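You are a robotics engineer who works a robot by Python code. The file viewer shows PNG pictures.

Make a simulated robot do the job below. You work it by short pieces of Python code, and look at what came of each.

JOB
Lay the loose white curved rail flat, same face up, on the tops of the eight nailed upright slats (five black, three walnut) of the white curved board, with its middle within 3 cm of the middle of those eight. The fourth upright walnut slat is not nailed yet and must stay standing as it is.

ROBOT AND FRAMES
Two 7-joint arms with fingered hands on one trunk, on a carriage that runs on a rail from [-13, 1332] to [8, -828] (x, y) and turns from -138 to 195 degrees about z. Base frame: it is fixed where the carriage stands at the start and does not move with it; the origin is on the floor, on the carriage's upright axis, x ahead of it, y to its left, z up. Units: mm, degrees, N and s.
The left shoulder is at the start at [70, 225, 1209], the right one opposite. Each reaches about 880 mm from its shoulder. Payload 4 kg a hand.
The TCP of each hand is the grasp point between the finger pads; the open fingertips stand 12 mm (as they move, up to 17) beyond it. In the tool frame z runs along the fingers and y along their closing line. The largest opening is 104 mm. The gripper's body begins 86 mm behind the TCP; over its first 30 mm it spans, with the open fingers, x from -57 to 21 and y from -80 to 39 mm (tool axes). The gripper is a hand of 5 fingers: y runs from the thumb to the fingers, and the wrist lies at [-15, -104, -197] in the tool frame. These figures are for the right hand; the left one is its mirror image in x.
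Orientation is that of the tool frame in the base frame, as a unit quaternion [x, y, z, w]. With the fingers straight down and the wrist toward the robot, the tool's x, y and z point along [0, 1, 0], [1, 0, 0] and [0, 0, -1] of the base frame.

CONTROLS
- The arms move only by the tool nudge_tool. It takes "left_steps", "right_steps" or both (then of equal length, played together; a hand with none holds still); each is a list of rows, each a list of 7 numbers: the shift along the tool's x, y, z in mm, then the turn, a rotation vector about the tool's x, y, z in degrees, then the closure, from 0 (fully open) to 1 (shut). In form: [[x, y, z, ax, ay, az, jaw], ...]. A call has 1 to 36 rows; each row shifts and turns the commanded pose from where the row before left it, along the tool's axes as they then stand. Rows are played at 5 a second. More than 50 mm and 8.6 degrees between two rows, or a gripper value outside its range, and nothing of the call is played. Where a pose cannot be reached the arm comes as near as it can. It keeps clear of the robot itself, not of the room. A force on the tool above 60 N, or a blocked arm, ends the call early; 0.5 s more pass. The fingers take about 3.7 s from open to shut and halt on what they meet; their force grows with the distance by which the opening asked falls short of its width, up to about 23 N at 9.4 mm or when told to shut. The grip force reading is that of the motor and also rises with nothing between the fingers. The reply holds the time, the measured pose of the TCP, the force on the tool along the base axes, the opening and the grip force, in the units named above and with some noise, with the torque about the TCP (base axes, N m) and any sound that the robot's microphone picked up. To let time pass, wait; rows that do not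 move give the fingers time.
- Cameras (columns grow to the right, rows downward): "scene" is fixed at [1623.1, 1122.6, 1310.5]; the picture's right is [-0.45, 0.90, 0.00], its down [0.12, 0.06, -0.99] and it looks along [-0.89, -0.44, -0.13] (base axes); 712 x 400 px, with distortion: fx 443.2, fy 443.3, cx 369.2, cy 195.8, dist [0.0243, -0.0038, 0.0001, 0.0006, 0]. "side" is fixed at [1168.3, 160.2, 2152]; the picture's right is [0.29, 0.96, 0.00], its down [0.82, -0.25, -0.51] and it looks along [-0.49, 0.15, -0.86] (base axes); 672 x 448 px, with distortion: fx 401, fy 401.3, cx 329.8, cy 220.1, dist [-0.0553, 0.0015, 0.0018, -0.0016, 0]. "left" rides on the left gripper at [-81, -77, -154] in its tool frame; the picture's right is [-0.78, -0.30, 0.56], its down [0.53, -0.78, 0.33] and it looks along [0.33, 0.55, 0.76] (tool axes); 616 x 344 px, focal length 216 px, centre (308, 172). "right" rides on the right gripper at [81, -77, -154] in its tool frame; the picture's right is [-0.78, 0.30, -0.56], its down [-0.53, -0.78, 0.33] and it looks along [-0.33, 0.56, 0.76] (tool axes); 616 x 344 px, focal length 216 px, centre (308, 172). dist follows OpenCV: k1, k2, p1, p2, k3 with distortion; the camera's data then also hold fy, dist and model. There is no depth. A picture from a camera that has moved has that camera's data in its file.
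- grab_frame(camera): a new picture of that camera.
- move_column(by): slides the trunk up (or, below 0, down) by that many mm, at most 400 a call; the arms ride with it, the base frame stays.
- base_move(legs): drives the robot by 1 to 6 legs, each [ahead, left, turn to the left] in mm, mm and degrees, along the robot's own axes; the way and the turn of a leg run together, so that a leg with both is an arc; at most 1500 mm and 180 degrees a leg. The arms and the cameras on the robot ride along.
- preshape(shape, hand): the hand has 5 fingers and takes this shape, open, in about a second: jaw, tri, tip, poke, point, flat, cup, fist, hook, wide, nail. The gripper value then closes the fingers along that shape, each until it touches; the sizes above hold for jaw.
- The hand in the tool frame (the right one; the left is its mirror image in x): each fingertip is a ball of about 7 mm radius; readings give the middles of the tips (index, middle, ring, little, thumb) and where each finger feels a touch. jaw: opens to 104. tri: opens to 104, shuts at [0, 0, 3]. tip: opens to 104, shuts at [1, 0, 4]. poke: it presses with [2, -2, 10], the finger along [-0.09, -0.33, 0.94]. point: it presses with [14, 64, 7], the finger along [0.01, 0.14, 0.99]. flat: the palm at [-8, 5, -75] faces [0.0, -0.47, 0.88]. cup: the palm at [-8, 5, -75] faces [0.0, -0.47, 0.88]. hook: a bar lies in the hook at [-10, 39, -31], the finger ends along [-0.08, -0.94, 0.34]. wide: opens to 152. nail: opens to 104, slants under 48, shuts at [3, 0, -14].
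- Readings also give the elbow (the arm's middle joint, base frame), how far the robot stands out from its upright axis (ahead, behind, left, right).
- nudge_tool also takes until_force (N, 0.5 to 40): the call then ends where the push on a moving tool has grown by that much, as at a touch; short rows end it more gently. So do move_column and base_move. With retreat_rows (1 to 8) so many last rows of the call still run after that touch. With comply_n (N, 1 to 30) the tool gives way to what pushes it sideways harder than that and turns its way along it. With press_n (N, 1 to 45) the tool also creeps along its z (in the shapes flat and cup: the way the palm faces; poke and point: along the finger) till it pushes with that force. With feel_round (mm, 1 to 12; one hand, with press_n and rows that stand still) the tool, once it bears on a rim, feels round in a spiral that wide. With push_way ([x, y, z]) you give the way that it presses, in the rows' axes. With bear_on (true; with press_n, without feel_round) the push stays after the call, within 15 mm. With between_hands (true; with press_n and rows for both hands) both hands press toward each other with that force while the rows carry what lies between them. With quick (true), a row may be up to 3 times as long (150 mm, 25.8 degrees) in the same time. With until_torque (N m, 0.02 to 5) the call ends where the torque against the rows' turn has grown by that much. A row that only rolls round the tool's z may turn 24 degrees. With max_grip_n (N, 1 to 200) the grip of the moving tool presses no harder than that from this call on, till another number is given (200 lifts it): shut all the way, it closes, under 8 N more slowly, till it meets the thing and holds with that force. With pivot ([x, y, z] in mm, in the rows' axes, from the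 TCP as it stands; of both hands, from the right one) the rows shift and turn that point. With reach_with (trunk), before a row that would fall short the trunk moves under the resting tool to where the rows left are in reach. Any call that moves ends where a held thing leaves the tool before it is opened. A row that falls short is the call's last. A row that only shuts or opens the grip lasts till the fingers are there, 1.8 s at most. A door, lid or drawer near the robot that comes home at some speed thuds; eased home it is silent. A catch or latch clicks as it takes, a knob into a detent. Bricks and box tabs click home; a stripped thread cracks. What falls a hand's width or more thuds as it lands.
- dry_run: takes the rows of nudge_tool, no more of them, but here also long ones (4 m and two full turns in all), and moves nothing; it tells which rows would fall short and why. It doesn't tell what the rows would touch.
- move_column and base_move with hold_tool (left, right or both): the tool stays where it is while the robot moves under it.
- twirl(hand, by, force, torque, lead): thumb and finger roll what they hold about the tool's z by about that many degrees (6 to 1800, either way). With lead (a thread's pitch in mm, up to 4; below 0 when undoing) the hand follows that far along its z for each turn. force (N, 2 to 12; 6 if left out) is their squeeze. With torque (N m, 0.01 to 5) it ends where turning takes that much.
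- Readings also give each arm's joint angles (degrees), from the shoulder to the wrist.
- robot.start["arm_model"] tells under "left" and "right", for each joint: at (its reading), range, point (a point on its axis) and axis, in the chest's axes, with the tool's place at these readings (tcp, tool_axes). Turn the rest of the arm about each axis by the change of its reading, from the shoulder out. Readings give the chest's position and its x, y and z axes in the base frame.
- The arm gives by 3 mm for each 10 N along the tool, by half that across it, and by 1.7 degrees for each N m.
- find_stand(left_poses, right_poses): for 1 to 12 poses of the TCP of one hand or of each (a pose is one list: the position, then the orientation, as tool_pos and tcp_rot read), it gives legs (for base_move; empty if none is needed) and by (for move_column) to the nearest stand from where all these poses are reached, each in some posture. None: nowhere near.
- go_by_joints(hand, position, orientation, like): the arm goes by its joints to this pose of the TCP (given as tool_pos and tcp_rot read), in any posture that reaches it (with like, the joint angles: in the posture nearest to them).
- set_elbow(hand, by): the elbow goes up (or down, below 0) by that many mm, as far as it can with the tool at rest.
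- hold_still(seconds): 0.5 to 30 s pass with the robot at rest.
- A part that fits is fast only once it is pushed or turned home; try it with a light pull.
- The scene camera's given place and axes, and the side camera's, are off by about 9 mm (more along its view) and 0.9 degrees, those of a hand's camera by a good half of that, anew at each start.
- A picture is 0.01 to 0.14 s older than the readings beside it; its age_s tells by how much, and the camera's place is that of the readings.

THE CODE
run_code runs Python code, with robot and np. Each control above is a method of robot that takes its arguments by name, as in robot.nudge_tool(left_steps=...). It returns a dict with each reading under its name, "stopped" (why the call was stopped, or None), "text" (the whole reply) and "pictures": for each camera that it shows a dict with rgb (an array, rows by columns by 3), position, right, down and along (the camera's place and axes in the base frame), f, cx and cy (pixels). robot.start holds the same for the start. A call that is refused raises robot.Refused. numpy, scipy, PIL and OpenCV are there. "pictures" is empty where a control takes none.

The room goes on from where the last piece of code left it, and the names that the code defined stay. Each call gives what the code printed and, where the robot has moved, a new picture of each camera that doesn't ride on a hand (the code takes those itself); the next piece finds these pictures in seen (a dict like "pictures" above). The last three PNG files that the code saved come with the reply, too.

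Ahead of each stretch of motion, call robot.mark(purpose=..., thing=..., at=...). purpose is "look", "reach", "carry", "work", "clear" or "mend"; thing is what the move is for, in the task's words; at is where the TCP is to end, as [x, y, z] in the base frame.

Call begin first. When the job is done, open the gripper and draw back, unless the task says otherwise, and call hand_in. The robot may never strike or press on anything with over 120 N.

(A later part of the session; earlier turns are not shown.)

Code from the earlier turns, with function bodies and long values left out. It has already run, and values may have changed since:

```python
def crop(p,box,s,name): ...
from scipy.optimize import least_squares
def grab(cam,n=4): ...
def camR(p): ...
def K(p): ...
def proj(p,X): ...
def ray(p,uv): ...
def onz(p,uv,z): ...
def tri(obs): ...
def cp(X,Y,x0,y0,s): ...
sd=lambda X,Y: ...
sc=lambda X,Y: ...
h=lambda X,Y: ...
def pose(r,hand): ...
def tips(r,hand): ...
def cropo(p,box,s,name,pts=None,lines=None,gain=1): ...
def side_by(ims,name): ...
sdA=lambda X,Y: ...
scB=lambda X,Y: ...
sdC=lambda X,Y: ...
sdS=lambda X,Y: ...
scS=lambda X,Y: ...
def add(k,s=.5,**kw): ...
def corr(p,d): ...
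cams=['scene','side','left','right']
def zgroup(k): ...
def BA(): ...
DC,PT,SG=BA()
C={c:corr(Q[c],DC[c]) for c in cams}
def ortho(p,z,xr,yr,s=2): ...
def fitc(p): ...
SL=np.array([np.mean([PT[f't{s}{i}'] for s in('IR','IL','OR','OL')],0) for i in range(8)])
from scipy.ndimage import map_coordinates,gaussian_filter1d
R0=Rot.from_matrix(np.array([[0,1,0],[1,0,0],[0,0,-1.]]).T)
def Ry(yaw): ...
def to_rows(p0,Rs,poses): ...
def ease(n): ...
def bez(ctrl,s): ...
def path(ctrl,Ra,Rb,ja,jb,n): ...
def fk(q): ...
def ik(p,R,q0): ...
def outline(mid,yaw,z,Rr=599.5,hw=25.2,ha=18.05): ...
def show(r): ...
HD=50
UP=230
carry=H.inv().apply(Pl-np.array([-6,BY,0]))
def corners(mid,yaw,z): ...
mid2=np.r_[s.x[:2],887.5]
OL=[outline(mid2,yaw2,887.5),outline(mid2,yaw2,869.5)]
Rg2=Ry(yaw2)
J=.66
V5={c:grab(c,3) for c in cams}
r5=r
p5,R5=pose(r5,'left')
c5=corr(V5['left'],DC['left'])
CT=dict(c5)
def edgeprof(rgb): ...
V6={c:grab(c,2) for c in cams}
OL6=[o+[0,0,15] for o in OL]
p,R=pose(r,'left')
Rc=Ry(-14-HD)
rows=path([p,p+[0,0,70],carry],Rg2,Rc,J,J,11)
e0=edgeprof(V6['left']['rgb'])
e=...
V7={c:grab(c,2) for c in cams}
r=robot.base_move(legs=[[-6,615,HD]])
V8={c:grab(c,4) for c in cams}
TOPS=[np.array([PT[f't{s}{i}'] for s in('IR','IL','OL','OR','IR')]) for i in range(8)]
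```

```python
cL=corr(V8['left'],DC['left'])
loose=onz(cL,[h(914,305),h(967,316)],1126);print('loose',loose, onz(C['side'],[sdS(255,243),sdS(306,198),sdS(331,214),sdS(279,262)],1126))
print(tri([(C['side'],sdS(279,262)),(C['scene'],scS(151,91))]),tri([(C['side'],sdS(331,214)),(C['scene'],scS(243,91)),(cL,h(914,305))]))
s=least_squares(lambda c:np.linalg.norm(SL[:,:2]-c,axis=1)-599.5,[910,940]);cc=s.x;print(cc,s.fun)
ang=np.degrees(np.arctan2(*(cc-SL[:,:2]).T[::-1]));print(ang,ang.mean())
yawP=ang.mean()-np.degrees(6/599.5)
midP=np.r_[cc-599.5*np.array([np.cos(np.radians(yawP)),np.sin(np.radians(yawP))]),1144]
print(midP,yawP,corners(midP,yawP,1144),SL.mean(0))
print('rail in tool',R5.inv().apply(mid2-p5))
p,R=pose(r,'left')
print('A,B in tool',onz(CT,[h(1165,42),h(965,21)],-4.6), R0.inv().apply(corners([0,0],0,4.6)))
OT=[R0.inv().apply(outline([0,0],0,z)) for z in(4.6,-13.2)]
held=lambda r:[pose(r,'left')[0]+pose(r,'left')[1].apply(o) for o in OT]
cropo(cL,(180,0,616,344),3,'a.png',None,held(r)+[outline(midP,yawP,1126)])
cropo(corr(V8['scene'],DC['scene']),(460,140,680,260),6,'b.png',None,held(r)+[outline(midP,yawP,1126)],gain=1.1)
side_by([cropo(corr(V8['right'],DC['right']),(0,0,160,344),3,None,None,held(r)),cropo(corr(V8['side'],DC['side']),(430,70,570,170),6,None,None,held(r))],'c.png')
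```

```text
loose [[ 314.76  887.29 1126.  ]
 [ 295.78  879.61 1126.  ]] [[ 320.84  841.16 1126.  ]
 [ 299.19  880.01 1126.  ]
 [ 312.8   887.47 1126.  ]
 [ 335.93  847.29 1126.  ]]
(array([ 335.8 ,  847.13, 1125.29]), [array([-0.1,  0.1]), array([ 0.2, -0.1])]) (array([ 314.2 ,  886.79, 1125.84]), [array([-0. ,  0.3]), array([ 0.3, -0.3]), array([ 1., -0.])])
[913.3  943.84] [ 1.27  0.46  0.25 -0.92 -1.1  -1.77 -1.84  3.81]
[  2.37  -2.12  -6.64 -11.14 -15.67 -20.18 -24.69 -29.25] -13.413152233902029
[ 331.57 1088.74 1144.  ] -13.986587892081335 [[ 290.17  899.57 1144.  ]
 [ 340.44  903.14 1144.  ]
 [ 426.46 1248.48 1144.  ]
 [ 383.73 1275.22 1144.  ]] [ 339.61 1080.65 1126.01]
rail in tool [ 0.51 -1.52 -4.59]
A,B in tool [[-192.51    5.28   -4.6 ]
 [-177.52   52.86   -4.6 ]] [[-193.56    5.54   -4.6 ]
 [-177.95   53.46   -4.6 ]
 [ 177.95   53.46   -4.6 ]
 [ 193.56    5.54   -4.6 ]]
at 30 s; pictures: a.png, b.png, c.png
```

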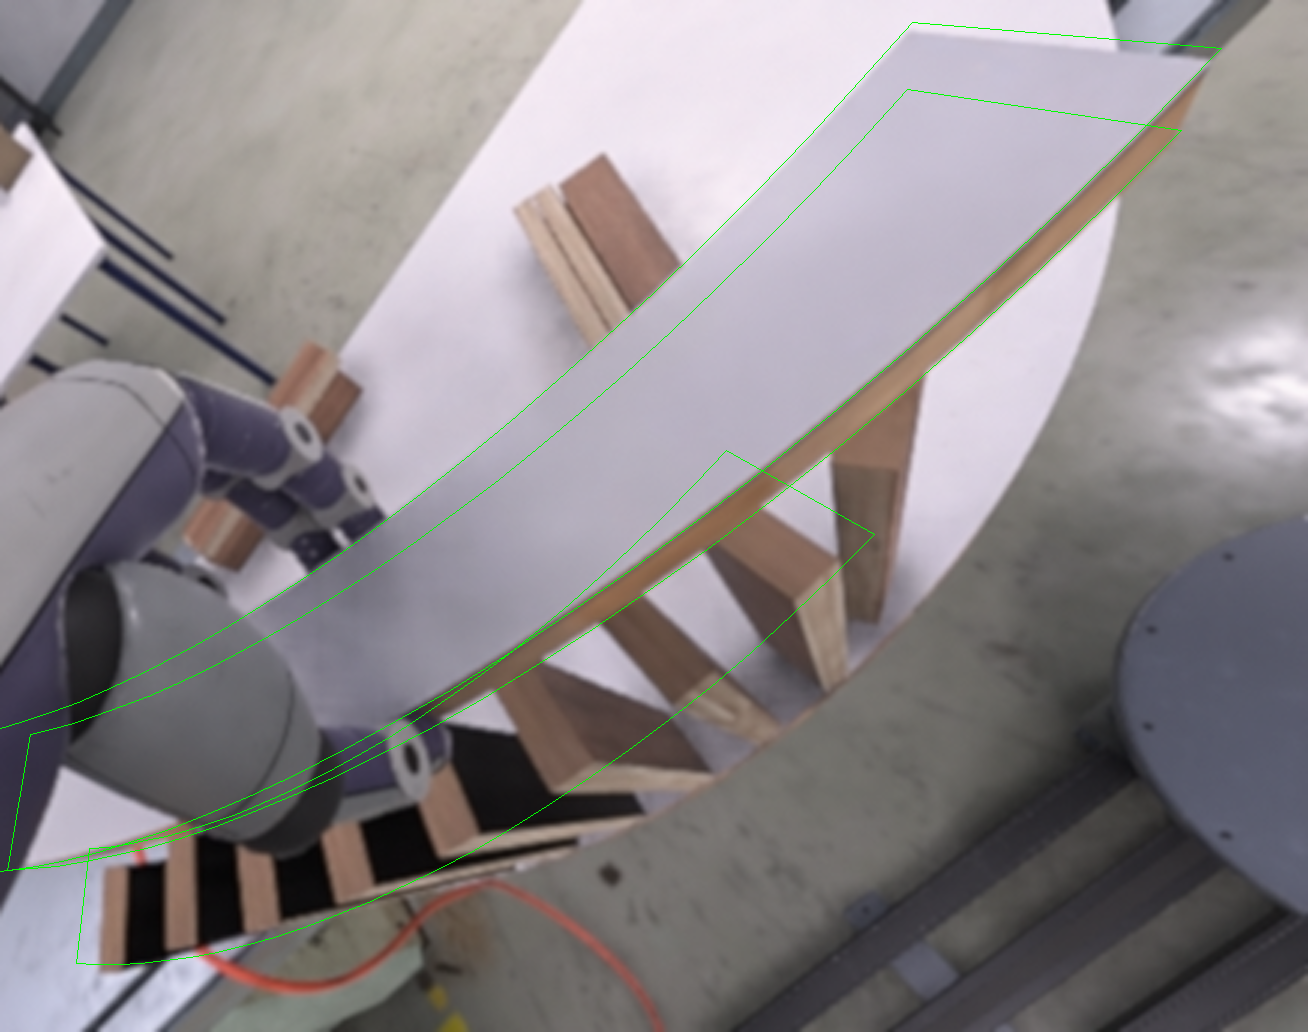

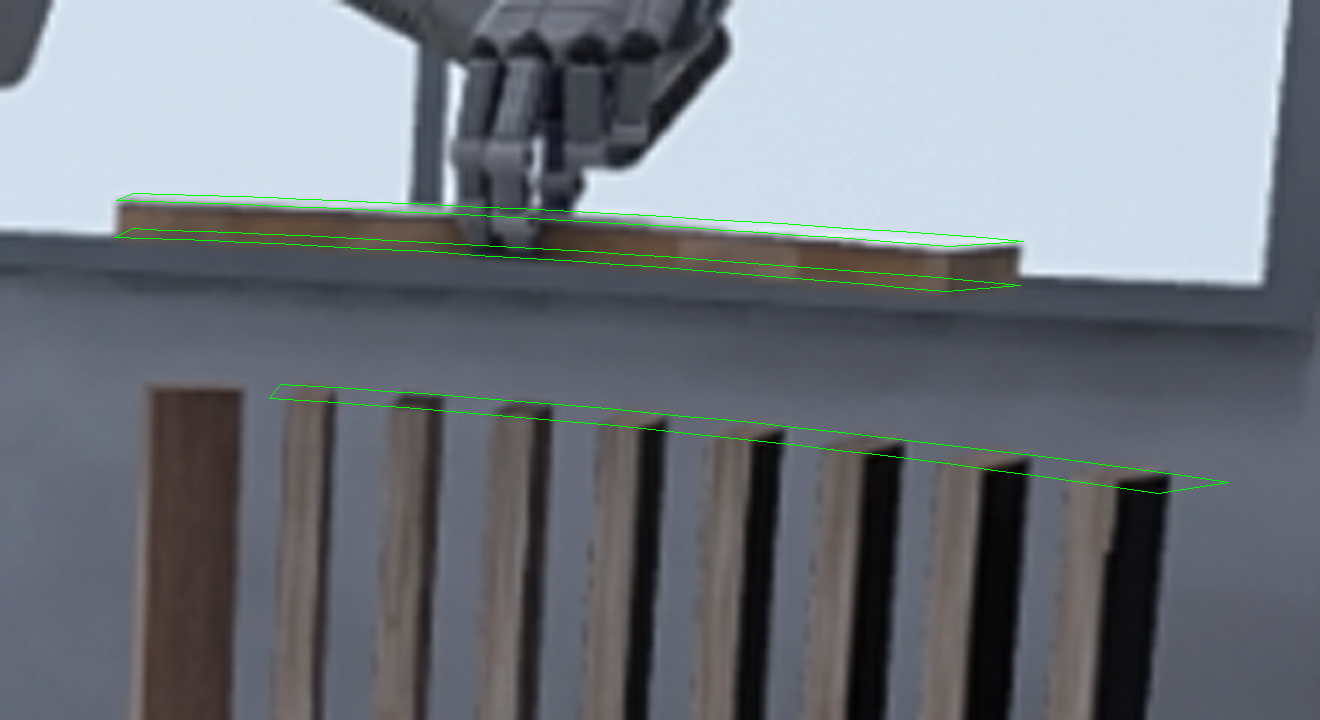

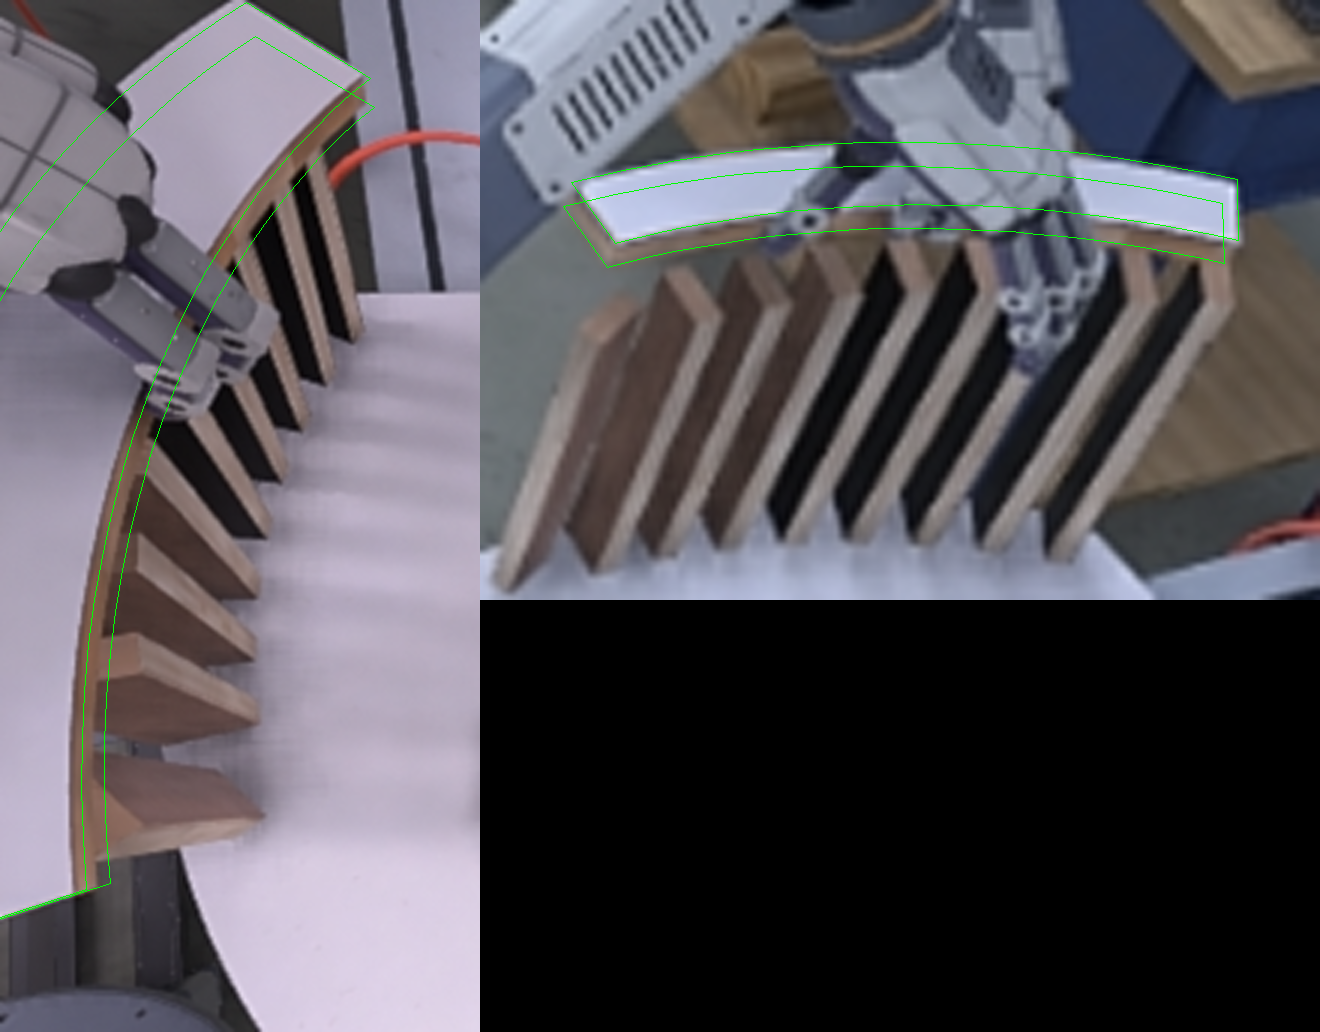

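```python
p,R=pose(r,'left');Rp=Ry(yawP);Pp=np.r_[midP[:2],1139.]
yaw_now=np.degrees(np.arctan2(*R.apply([0,1,0])[1::-1]));print(yaw_now)
hov=Pp+[0,0,13]
rows=path([p,np.r_[hov[:2],p[2]],hov],Ry(yaw_now),Rp,J,J,10)
d=robot.dry_run(left_steps=rows+[[0,0,18,0,0,0,J]]);print(d['text'])
if 'every row is in reach' in d['text']:
    robot.mark(purpose="carry",thing="loose white curved rail",at=[float(a) for a in Pp])
    r=robot.nudge_tool(left_steps=rows);show(r)
V9={c:grab(c,3) for c in cams};r9=r
print(edgeprof(V9['left']['rgb'])-e0)
cropo(corr(V9['left'],DC['left']),(150,0,616,344),3,'a.png',None,held(r)+TOPS)
cropo(corr(V9['scene'],DC['scene']),(460,140,680,260),6,'b.png',None,None,gain=1.1)
side_by([cropo(corr(V9['right'],DC['right']),(0,0,160,344),3,None,None,None),cropo(corr(V9['side'],DC['side']),(430,70,570,170),6,None,None,None)],'c.png')
```

```text
-14.54143145584373
every row is in reach
left fingertips at the last pose, as now bent (base frame): [[359.0, 1073.0, 1131.0], [363.0, 1091.0, 1131.0], [334.0, 1114.0, 1201.0], [335.0, 1126.0, 1206.0], [303.0, 1097.0, 1132.0]]
t: 32.3
left_tool_pos: [331.3, 1088.9, 1153.3]
left_tcp_rot: [0.789, 0.615, -0.001, -0.002]
left_contact_force: [-0.1, -0.3, -2.1]
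left_torque: [0.0, 0.03, 0.0]
left_opening: 42.4
left_grasp_force: 16.8
left_shape: tri
left_fingertips: [[-9.3, 30.5, 3.6], [10.0, 29.8, 4.3], [25.5, -3.6, -66.5], [37.0, -6.2, -71.3], [-0.2, -30.0, 3.1]]
left_touch: [[-8.6, 25.4, 4.1], [9.0, 25.2, 4.4], -, -, [-0.3, -25.2, 2.7]]
left_joint angles: [55.6, 24.4, -43.9, 74.9, 69.8, -74.9, -32.0]
left_elbow: [-55.2, 1015.2, 1273.9]
left joints allow a turn about the tool's z of: [60.0, -120.0]
trunk travel left (down, up): [-934.0, 6.0]
robot x, y, heading: [-2.3, 534.4, 49.5]
chest position: [-4.9, 529.9, 1438.3]
stopped None

[ 0.1 -0.2 -0.3 13.9 -0.6]
at 32 s; pictures: scene, side, a.png, b.png, c.png
```

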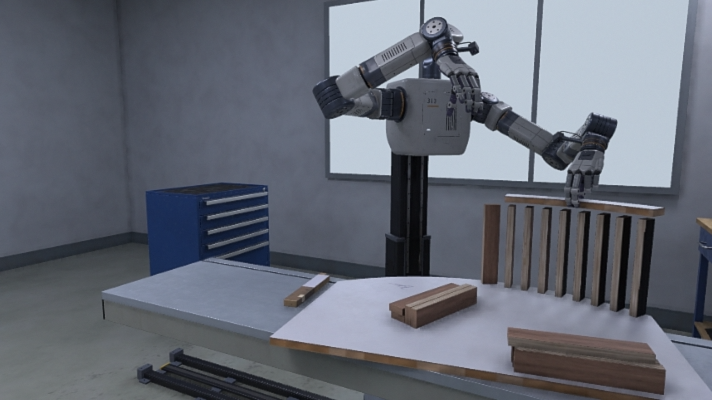

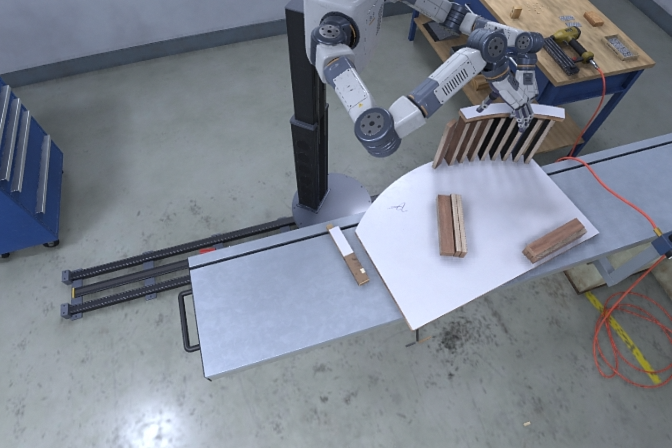

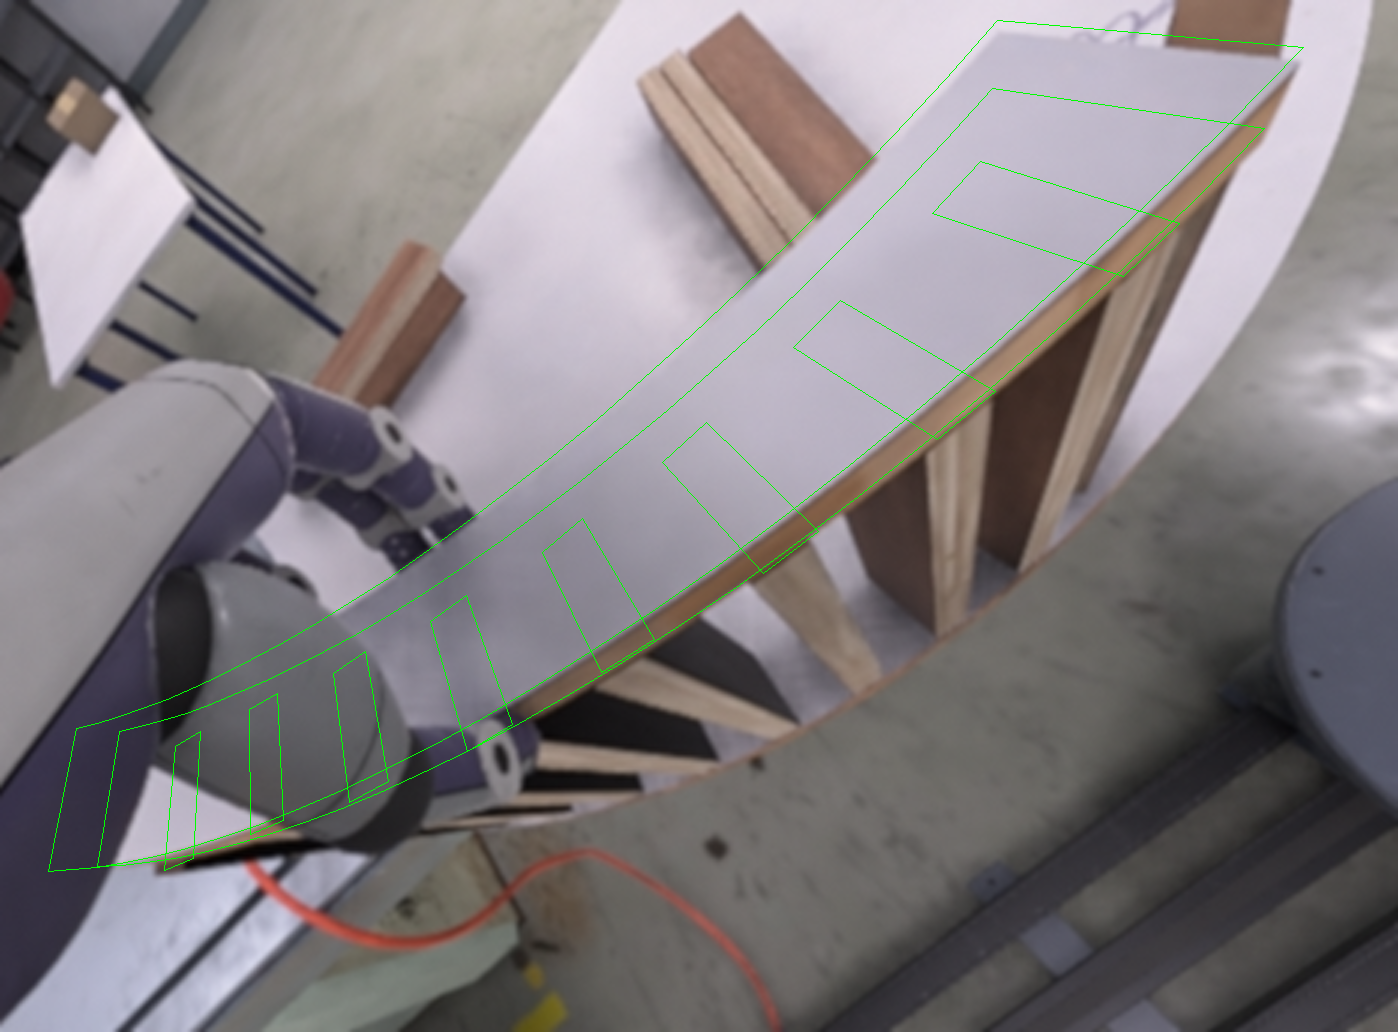

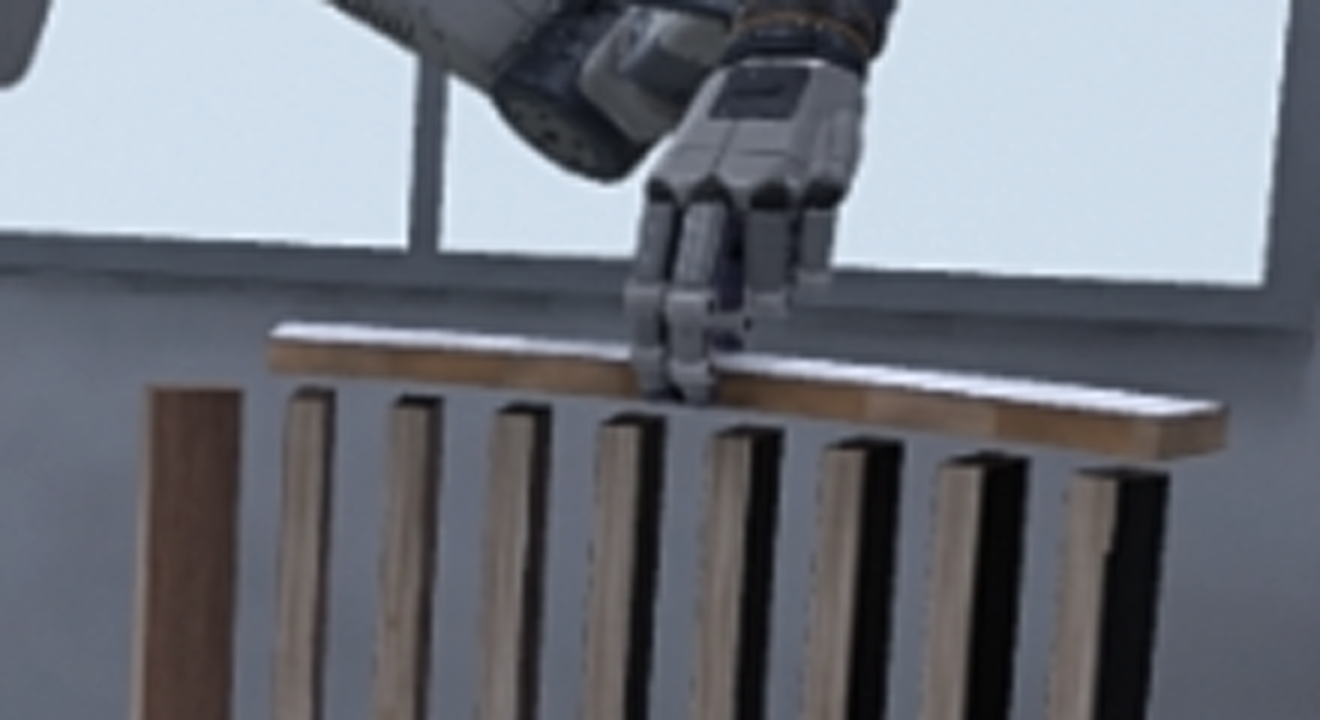

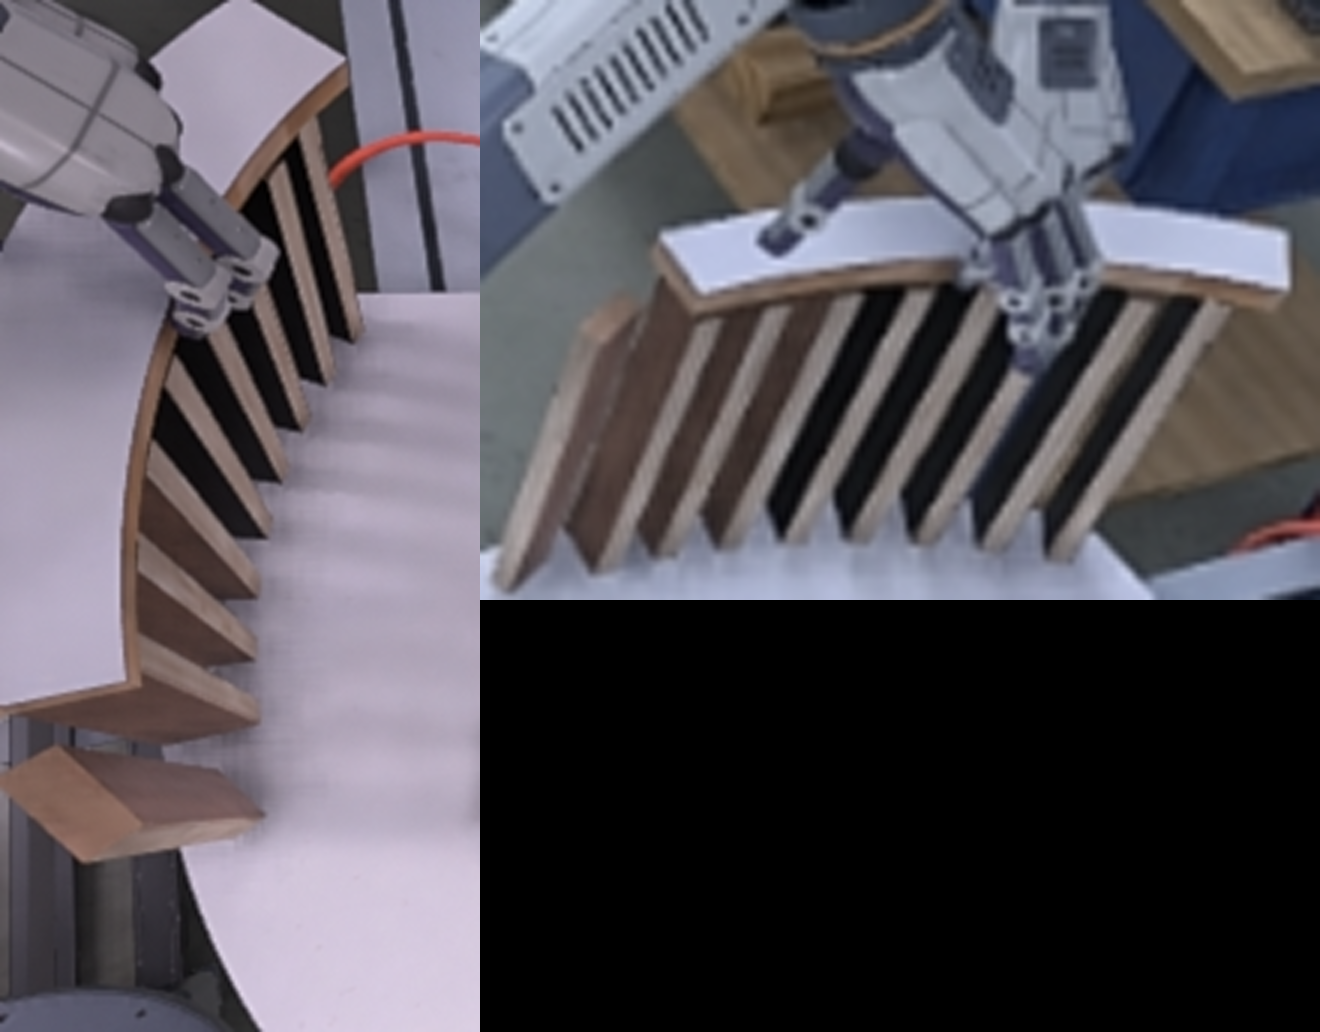

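```python
robot.mark(purpose="carry",thing="loose white curved rail",at=[float(a) for a in Pp])
r=robot.nudge_tool(left_steps=[[0,0,d,0,0,0,J] for d in(3.5,3.5,2.5,1.5,1.2,1.2,1.2,1,1,1)],until_force=2.5);show(r)
V10={c:grab(c,3) for c in cams};r10=r
print(edgeprof(V10['left']['rgb'])-e0)
cropo(corr(V10['left'],DC['left']),(150,0,616,344),3,'a.png')
cropo(corr(V10['scene'],DC['scene']),(460,140,680,260),6,'b.png',None,None,gain=1.3)
side_by([cropo(corr(V10['right'],DC['right']),(0,0,160,344),3,None,None,None),cropo(corr(V10['side'],DC['side']),(430,70,570,170),6,None,None,None)],'c.png')
```

```text
t: 34.6
left_tool_pos: [332.9, 1089.4, 1140.9]
left_tcp_rot: [0.789, 0.615, -0.001, -0.002]
left_contact_force: [-0.3, 0.2, -1.9]
left_torque: [-0.02, 0.0, 0.01]
left_opening: 42.4
left_grasp_force: 16.6
left_shape: tri
left_fingertips: [[-9.3, 30.5, 3.6], [10.0, 29.8, 4.3], [25.5, -3.6, -66.5], [37.0, -6.2, -71.3], [-0.2, -30.0, 3.1]]
left_touch: [[-8.7, 25.0, 4.9], [8.7, 25.7, 3.7], -, -, [0.8, -24.5, 2.8]]
left_joint angles: [54.7, 24.1, -44.1, 74.1, 69.4, -73.8, -32.9]
left_elbow: [-55.0, 1017.8, 1270.8]
left joints allow a turn about the tool's z of: [60.0, -140.0]
trunk travel left (down, up): [-934.0, 6.0]
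robot x, y, heading: [-2.3, 534.4, 49.5]
chest position: [-4.8, 529.9, 1438.3]
stopped in row 9 (left hand): the force on the tool changed by as much as was asked; the commanded pose now lies on the row's line, as far along as the tool got
stopped stopped in row 9 (left hand): the force on the tool changed by as much as was asked; the commanded pose now lies on the row's line, as far along as the tool got

[ 0.2  0.2  0.3 14.5  0.5]
at 35 s; pictures: scene, side, a.png, b.png, c.png
```

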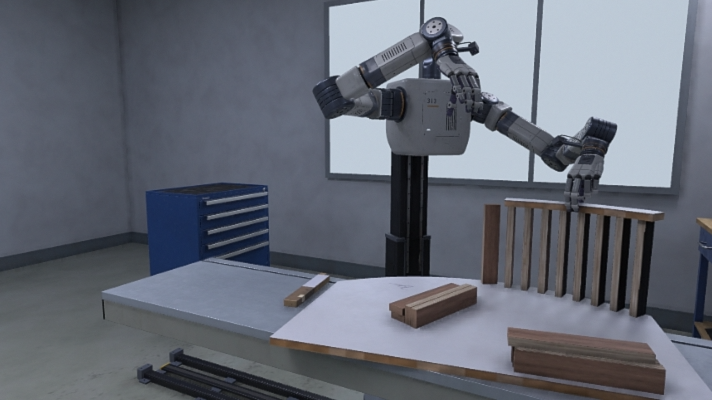

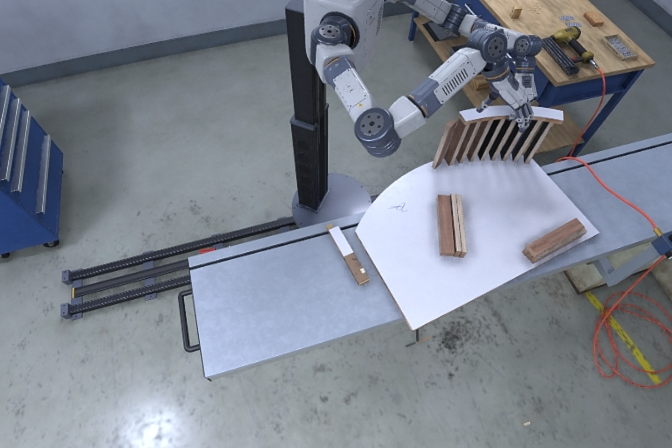

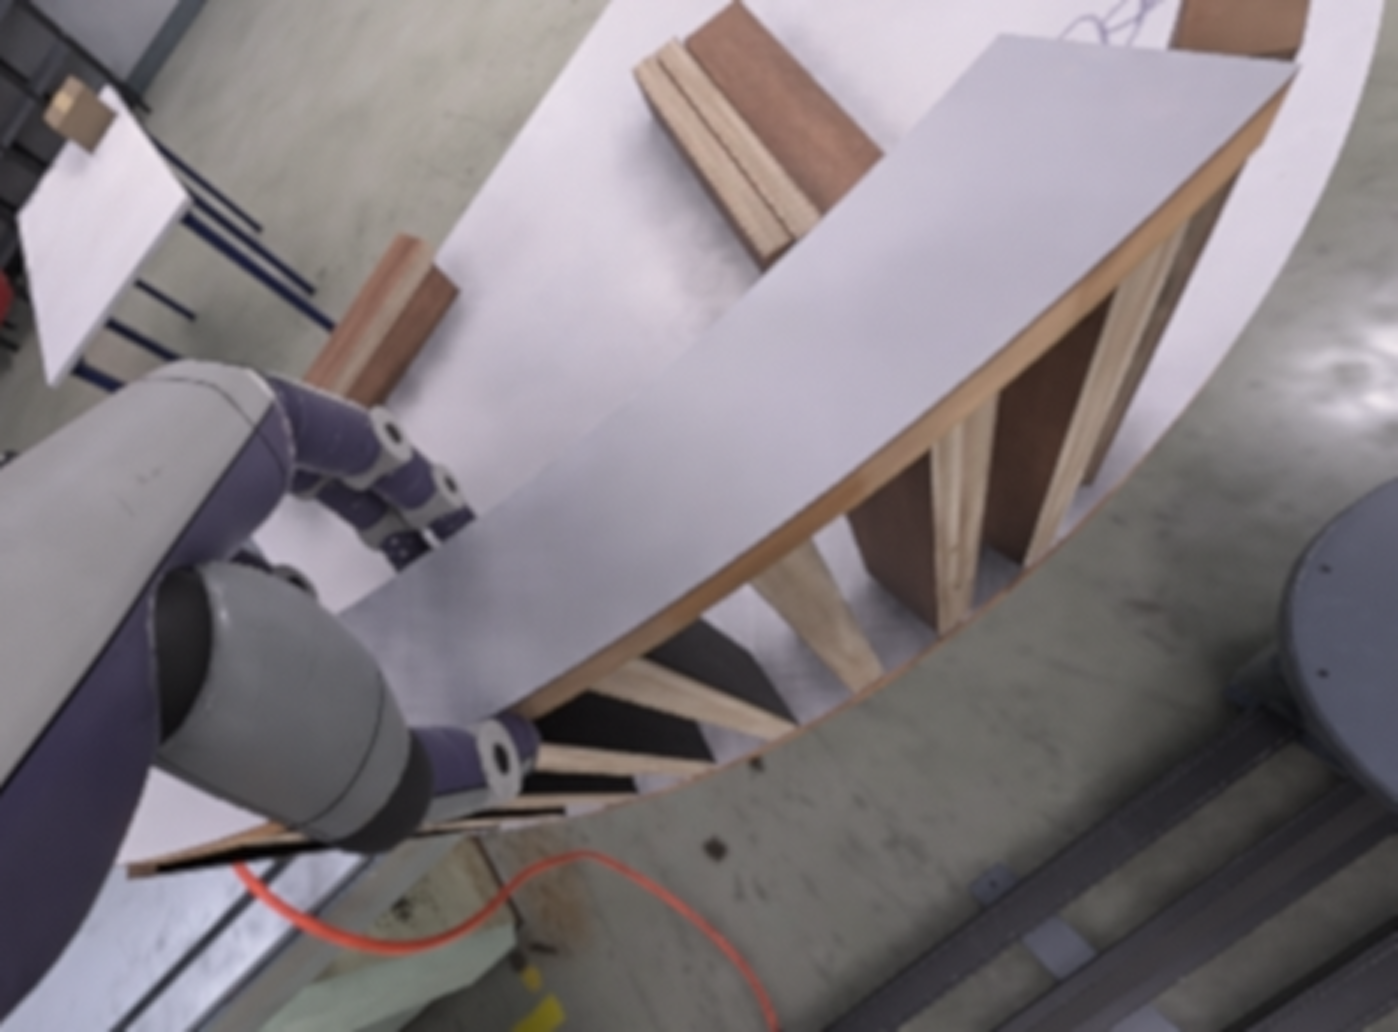

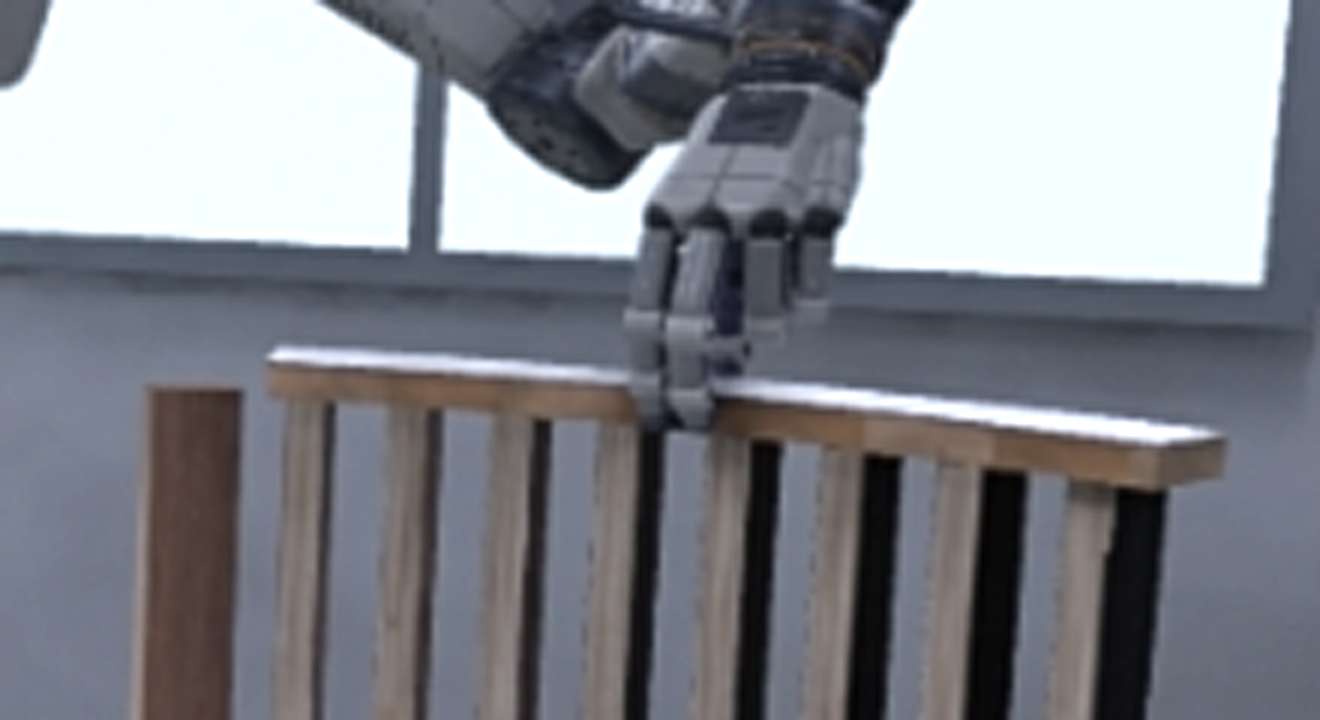

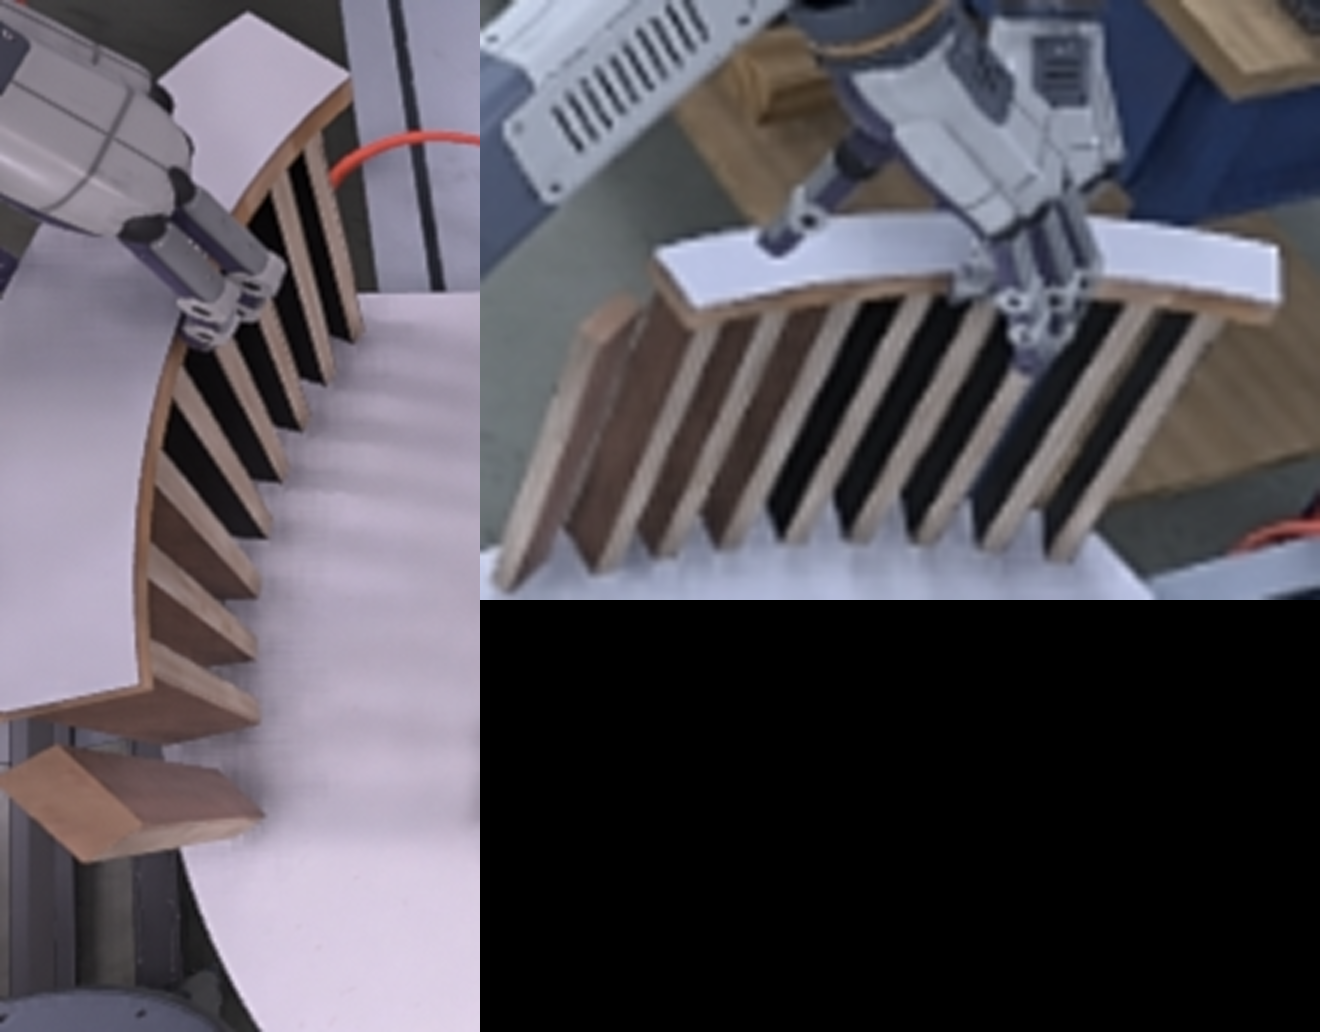

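```python
p,R=pose(r,'left');end=p+[-25,-35,130]
up=path([p,p+[0,0,90],end],Rp,Rp,.28,.1,9)
rel=[[0,0,.6,0,0,0,.60],[0,0,0,0,0,0,.52],[0,0,0,0,0,0,.28]]
d=robot.dry_run(left_steps=rel+up);print(d['text'])
robot.mark(purpose="clear",thing="loose white curved rail",at=[float(a) for a in end])
r=robot.nudge_tool(left_steps=rel);show(r)
if r['left_opening']>62 and 'every row is in reach' in d['text']:
    r=robot.nudge_tool(left_steps=up);show(r)
V11={c:grab(c,4) for c in cams};r11=r
OP=[outline(midP,yawP,1145)]
cropo(corr(V11['left'],DC['left']),(150,0,616,344),3,'a.png',None,OP)
cropo(corr(V11['scene'],DC['scene']),(460,140,680,330),6,'b.png',None,None,gain=1.3)
side_by([cropo(corr(V11['right'],DC['right']),(0,0,160,344),3,None,None,OP),cropo(corr(V11['side'],DC['side']),(430,70,570,170),6,None,None,OP)],'c.png')
```

```text
every row is in reach
left fingertips at the last pose, as now bent (base frame): [[334.0, 1038.0, 1266.0], [338.0, 1055.0, 1266.0], [309.0, 1079.0, 1336.0], [310.0, 1091.0, 1341.0], [278.0, 1061.0, 1267.0]]
t: 36.1
left_tool_pos: [332.2, 1089.4, 1140.5]
left_tcp_rot: [0.789, 0.615, -0.001, -0.002]
left_contact_force: [-0.1, 0.1, 0.5]
left_mean force: [0.02, -0.08, -0.1]
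left_torque: [-0.02, -0.02, 0.0]
left_opening: 74.8
left_grasp_force: 0.0
left_shape: tri
left_fingertips: [[-8.9, 44.9, 4.0], [9.2, 45.0, 4.0], [24.6, -7.0, -56.8], [37.0, -8.9, -61.3], [0.2, -45.8, 2.5]]
left_joint angles: [54.6, 24.1, -44.1, 74.0, 69.4, -73.7, -33.0]
left_elbow: [-56.0, 1012.5, 1262.6]
left joints allow a turn about the tool's z of: [60.0, -140.0]
trunk travel left (down, up): [-934.0, 6.0]
robot x, y, heading: [-2.3, 534.4, 49.5]
chest position: [-5.0, 529.7, 1438.3]
stopped None

t: 38.2
left_tool_pos: [308.3, 1053.8, 1270.6]
left_tcp_rot: [0.789, 0.615, 0.001, -0.002]
left_contact_force: [0.0, -0.7, 0.2]
left_torque: [-0.02, 0.01, 0.01]
left_opening: 92.9
left_grasp_force: 0.0
left_shape: tri
left_fingertips: [[-9.2, 53.6, 4.4], [8.6, 53.8, 4.5], [24.6, -7.0, -56.8], [37.0, -8.9, -61.3], [0.0, -54.8, 2.7]]
left_joint angles: [62.1, 27.5, -40.5, 88.7, 73.0, -86.8, -19.0]
left_elbow: [-60.7, 1037.4, 1308.9]
left joints allow a turn about the tool's z of: [100.0, -210.0]
trunk travel left (down, up): [-934.0, 6.0]
robot x, y, heading: [-2.3, 534.4, 49.5]
chest position: [-5.1, 529.6, 1438.3]
stopped None
at 38 s; pictures: scene, side, a.png, b.png, c.png
```

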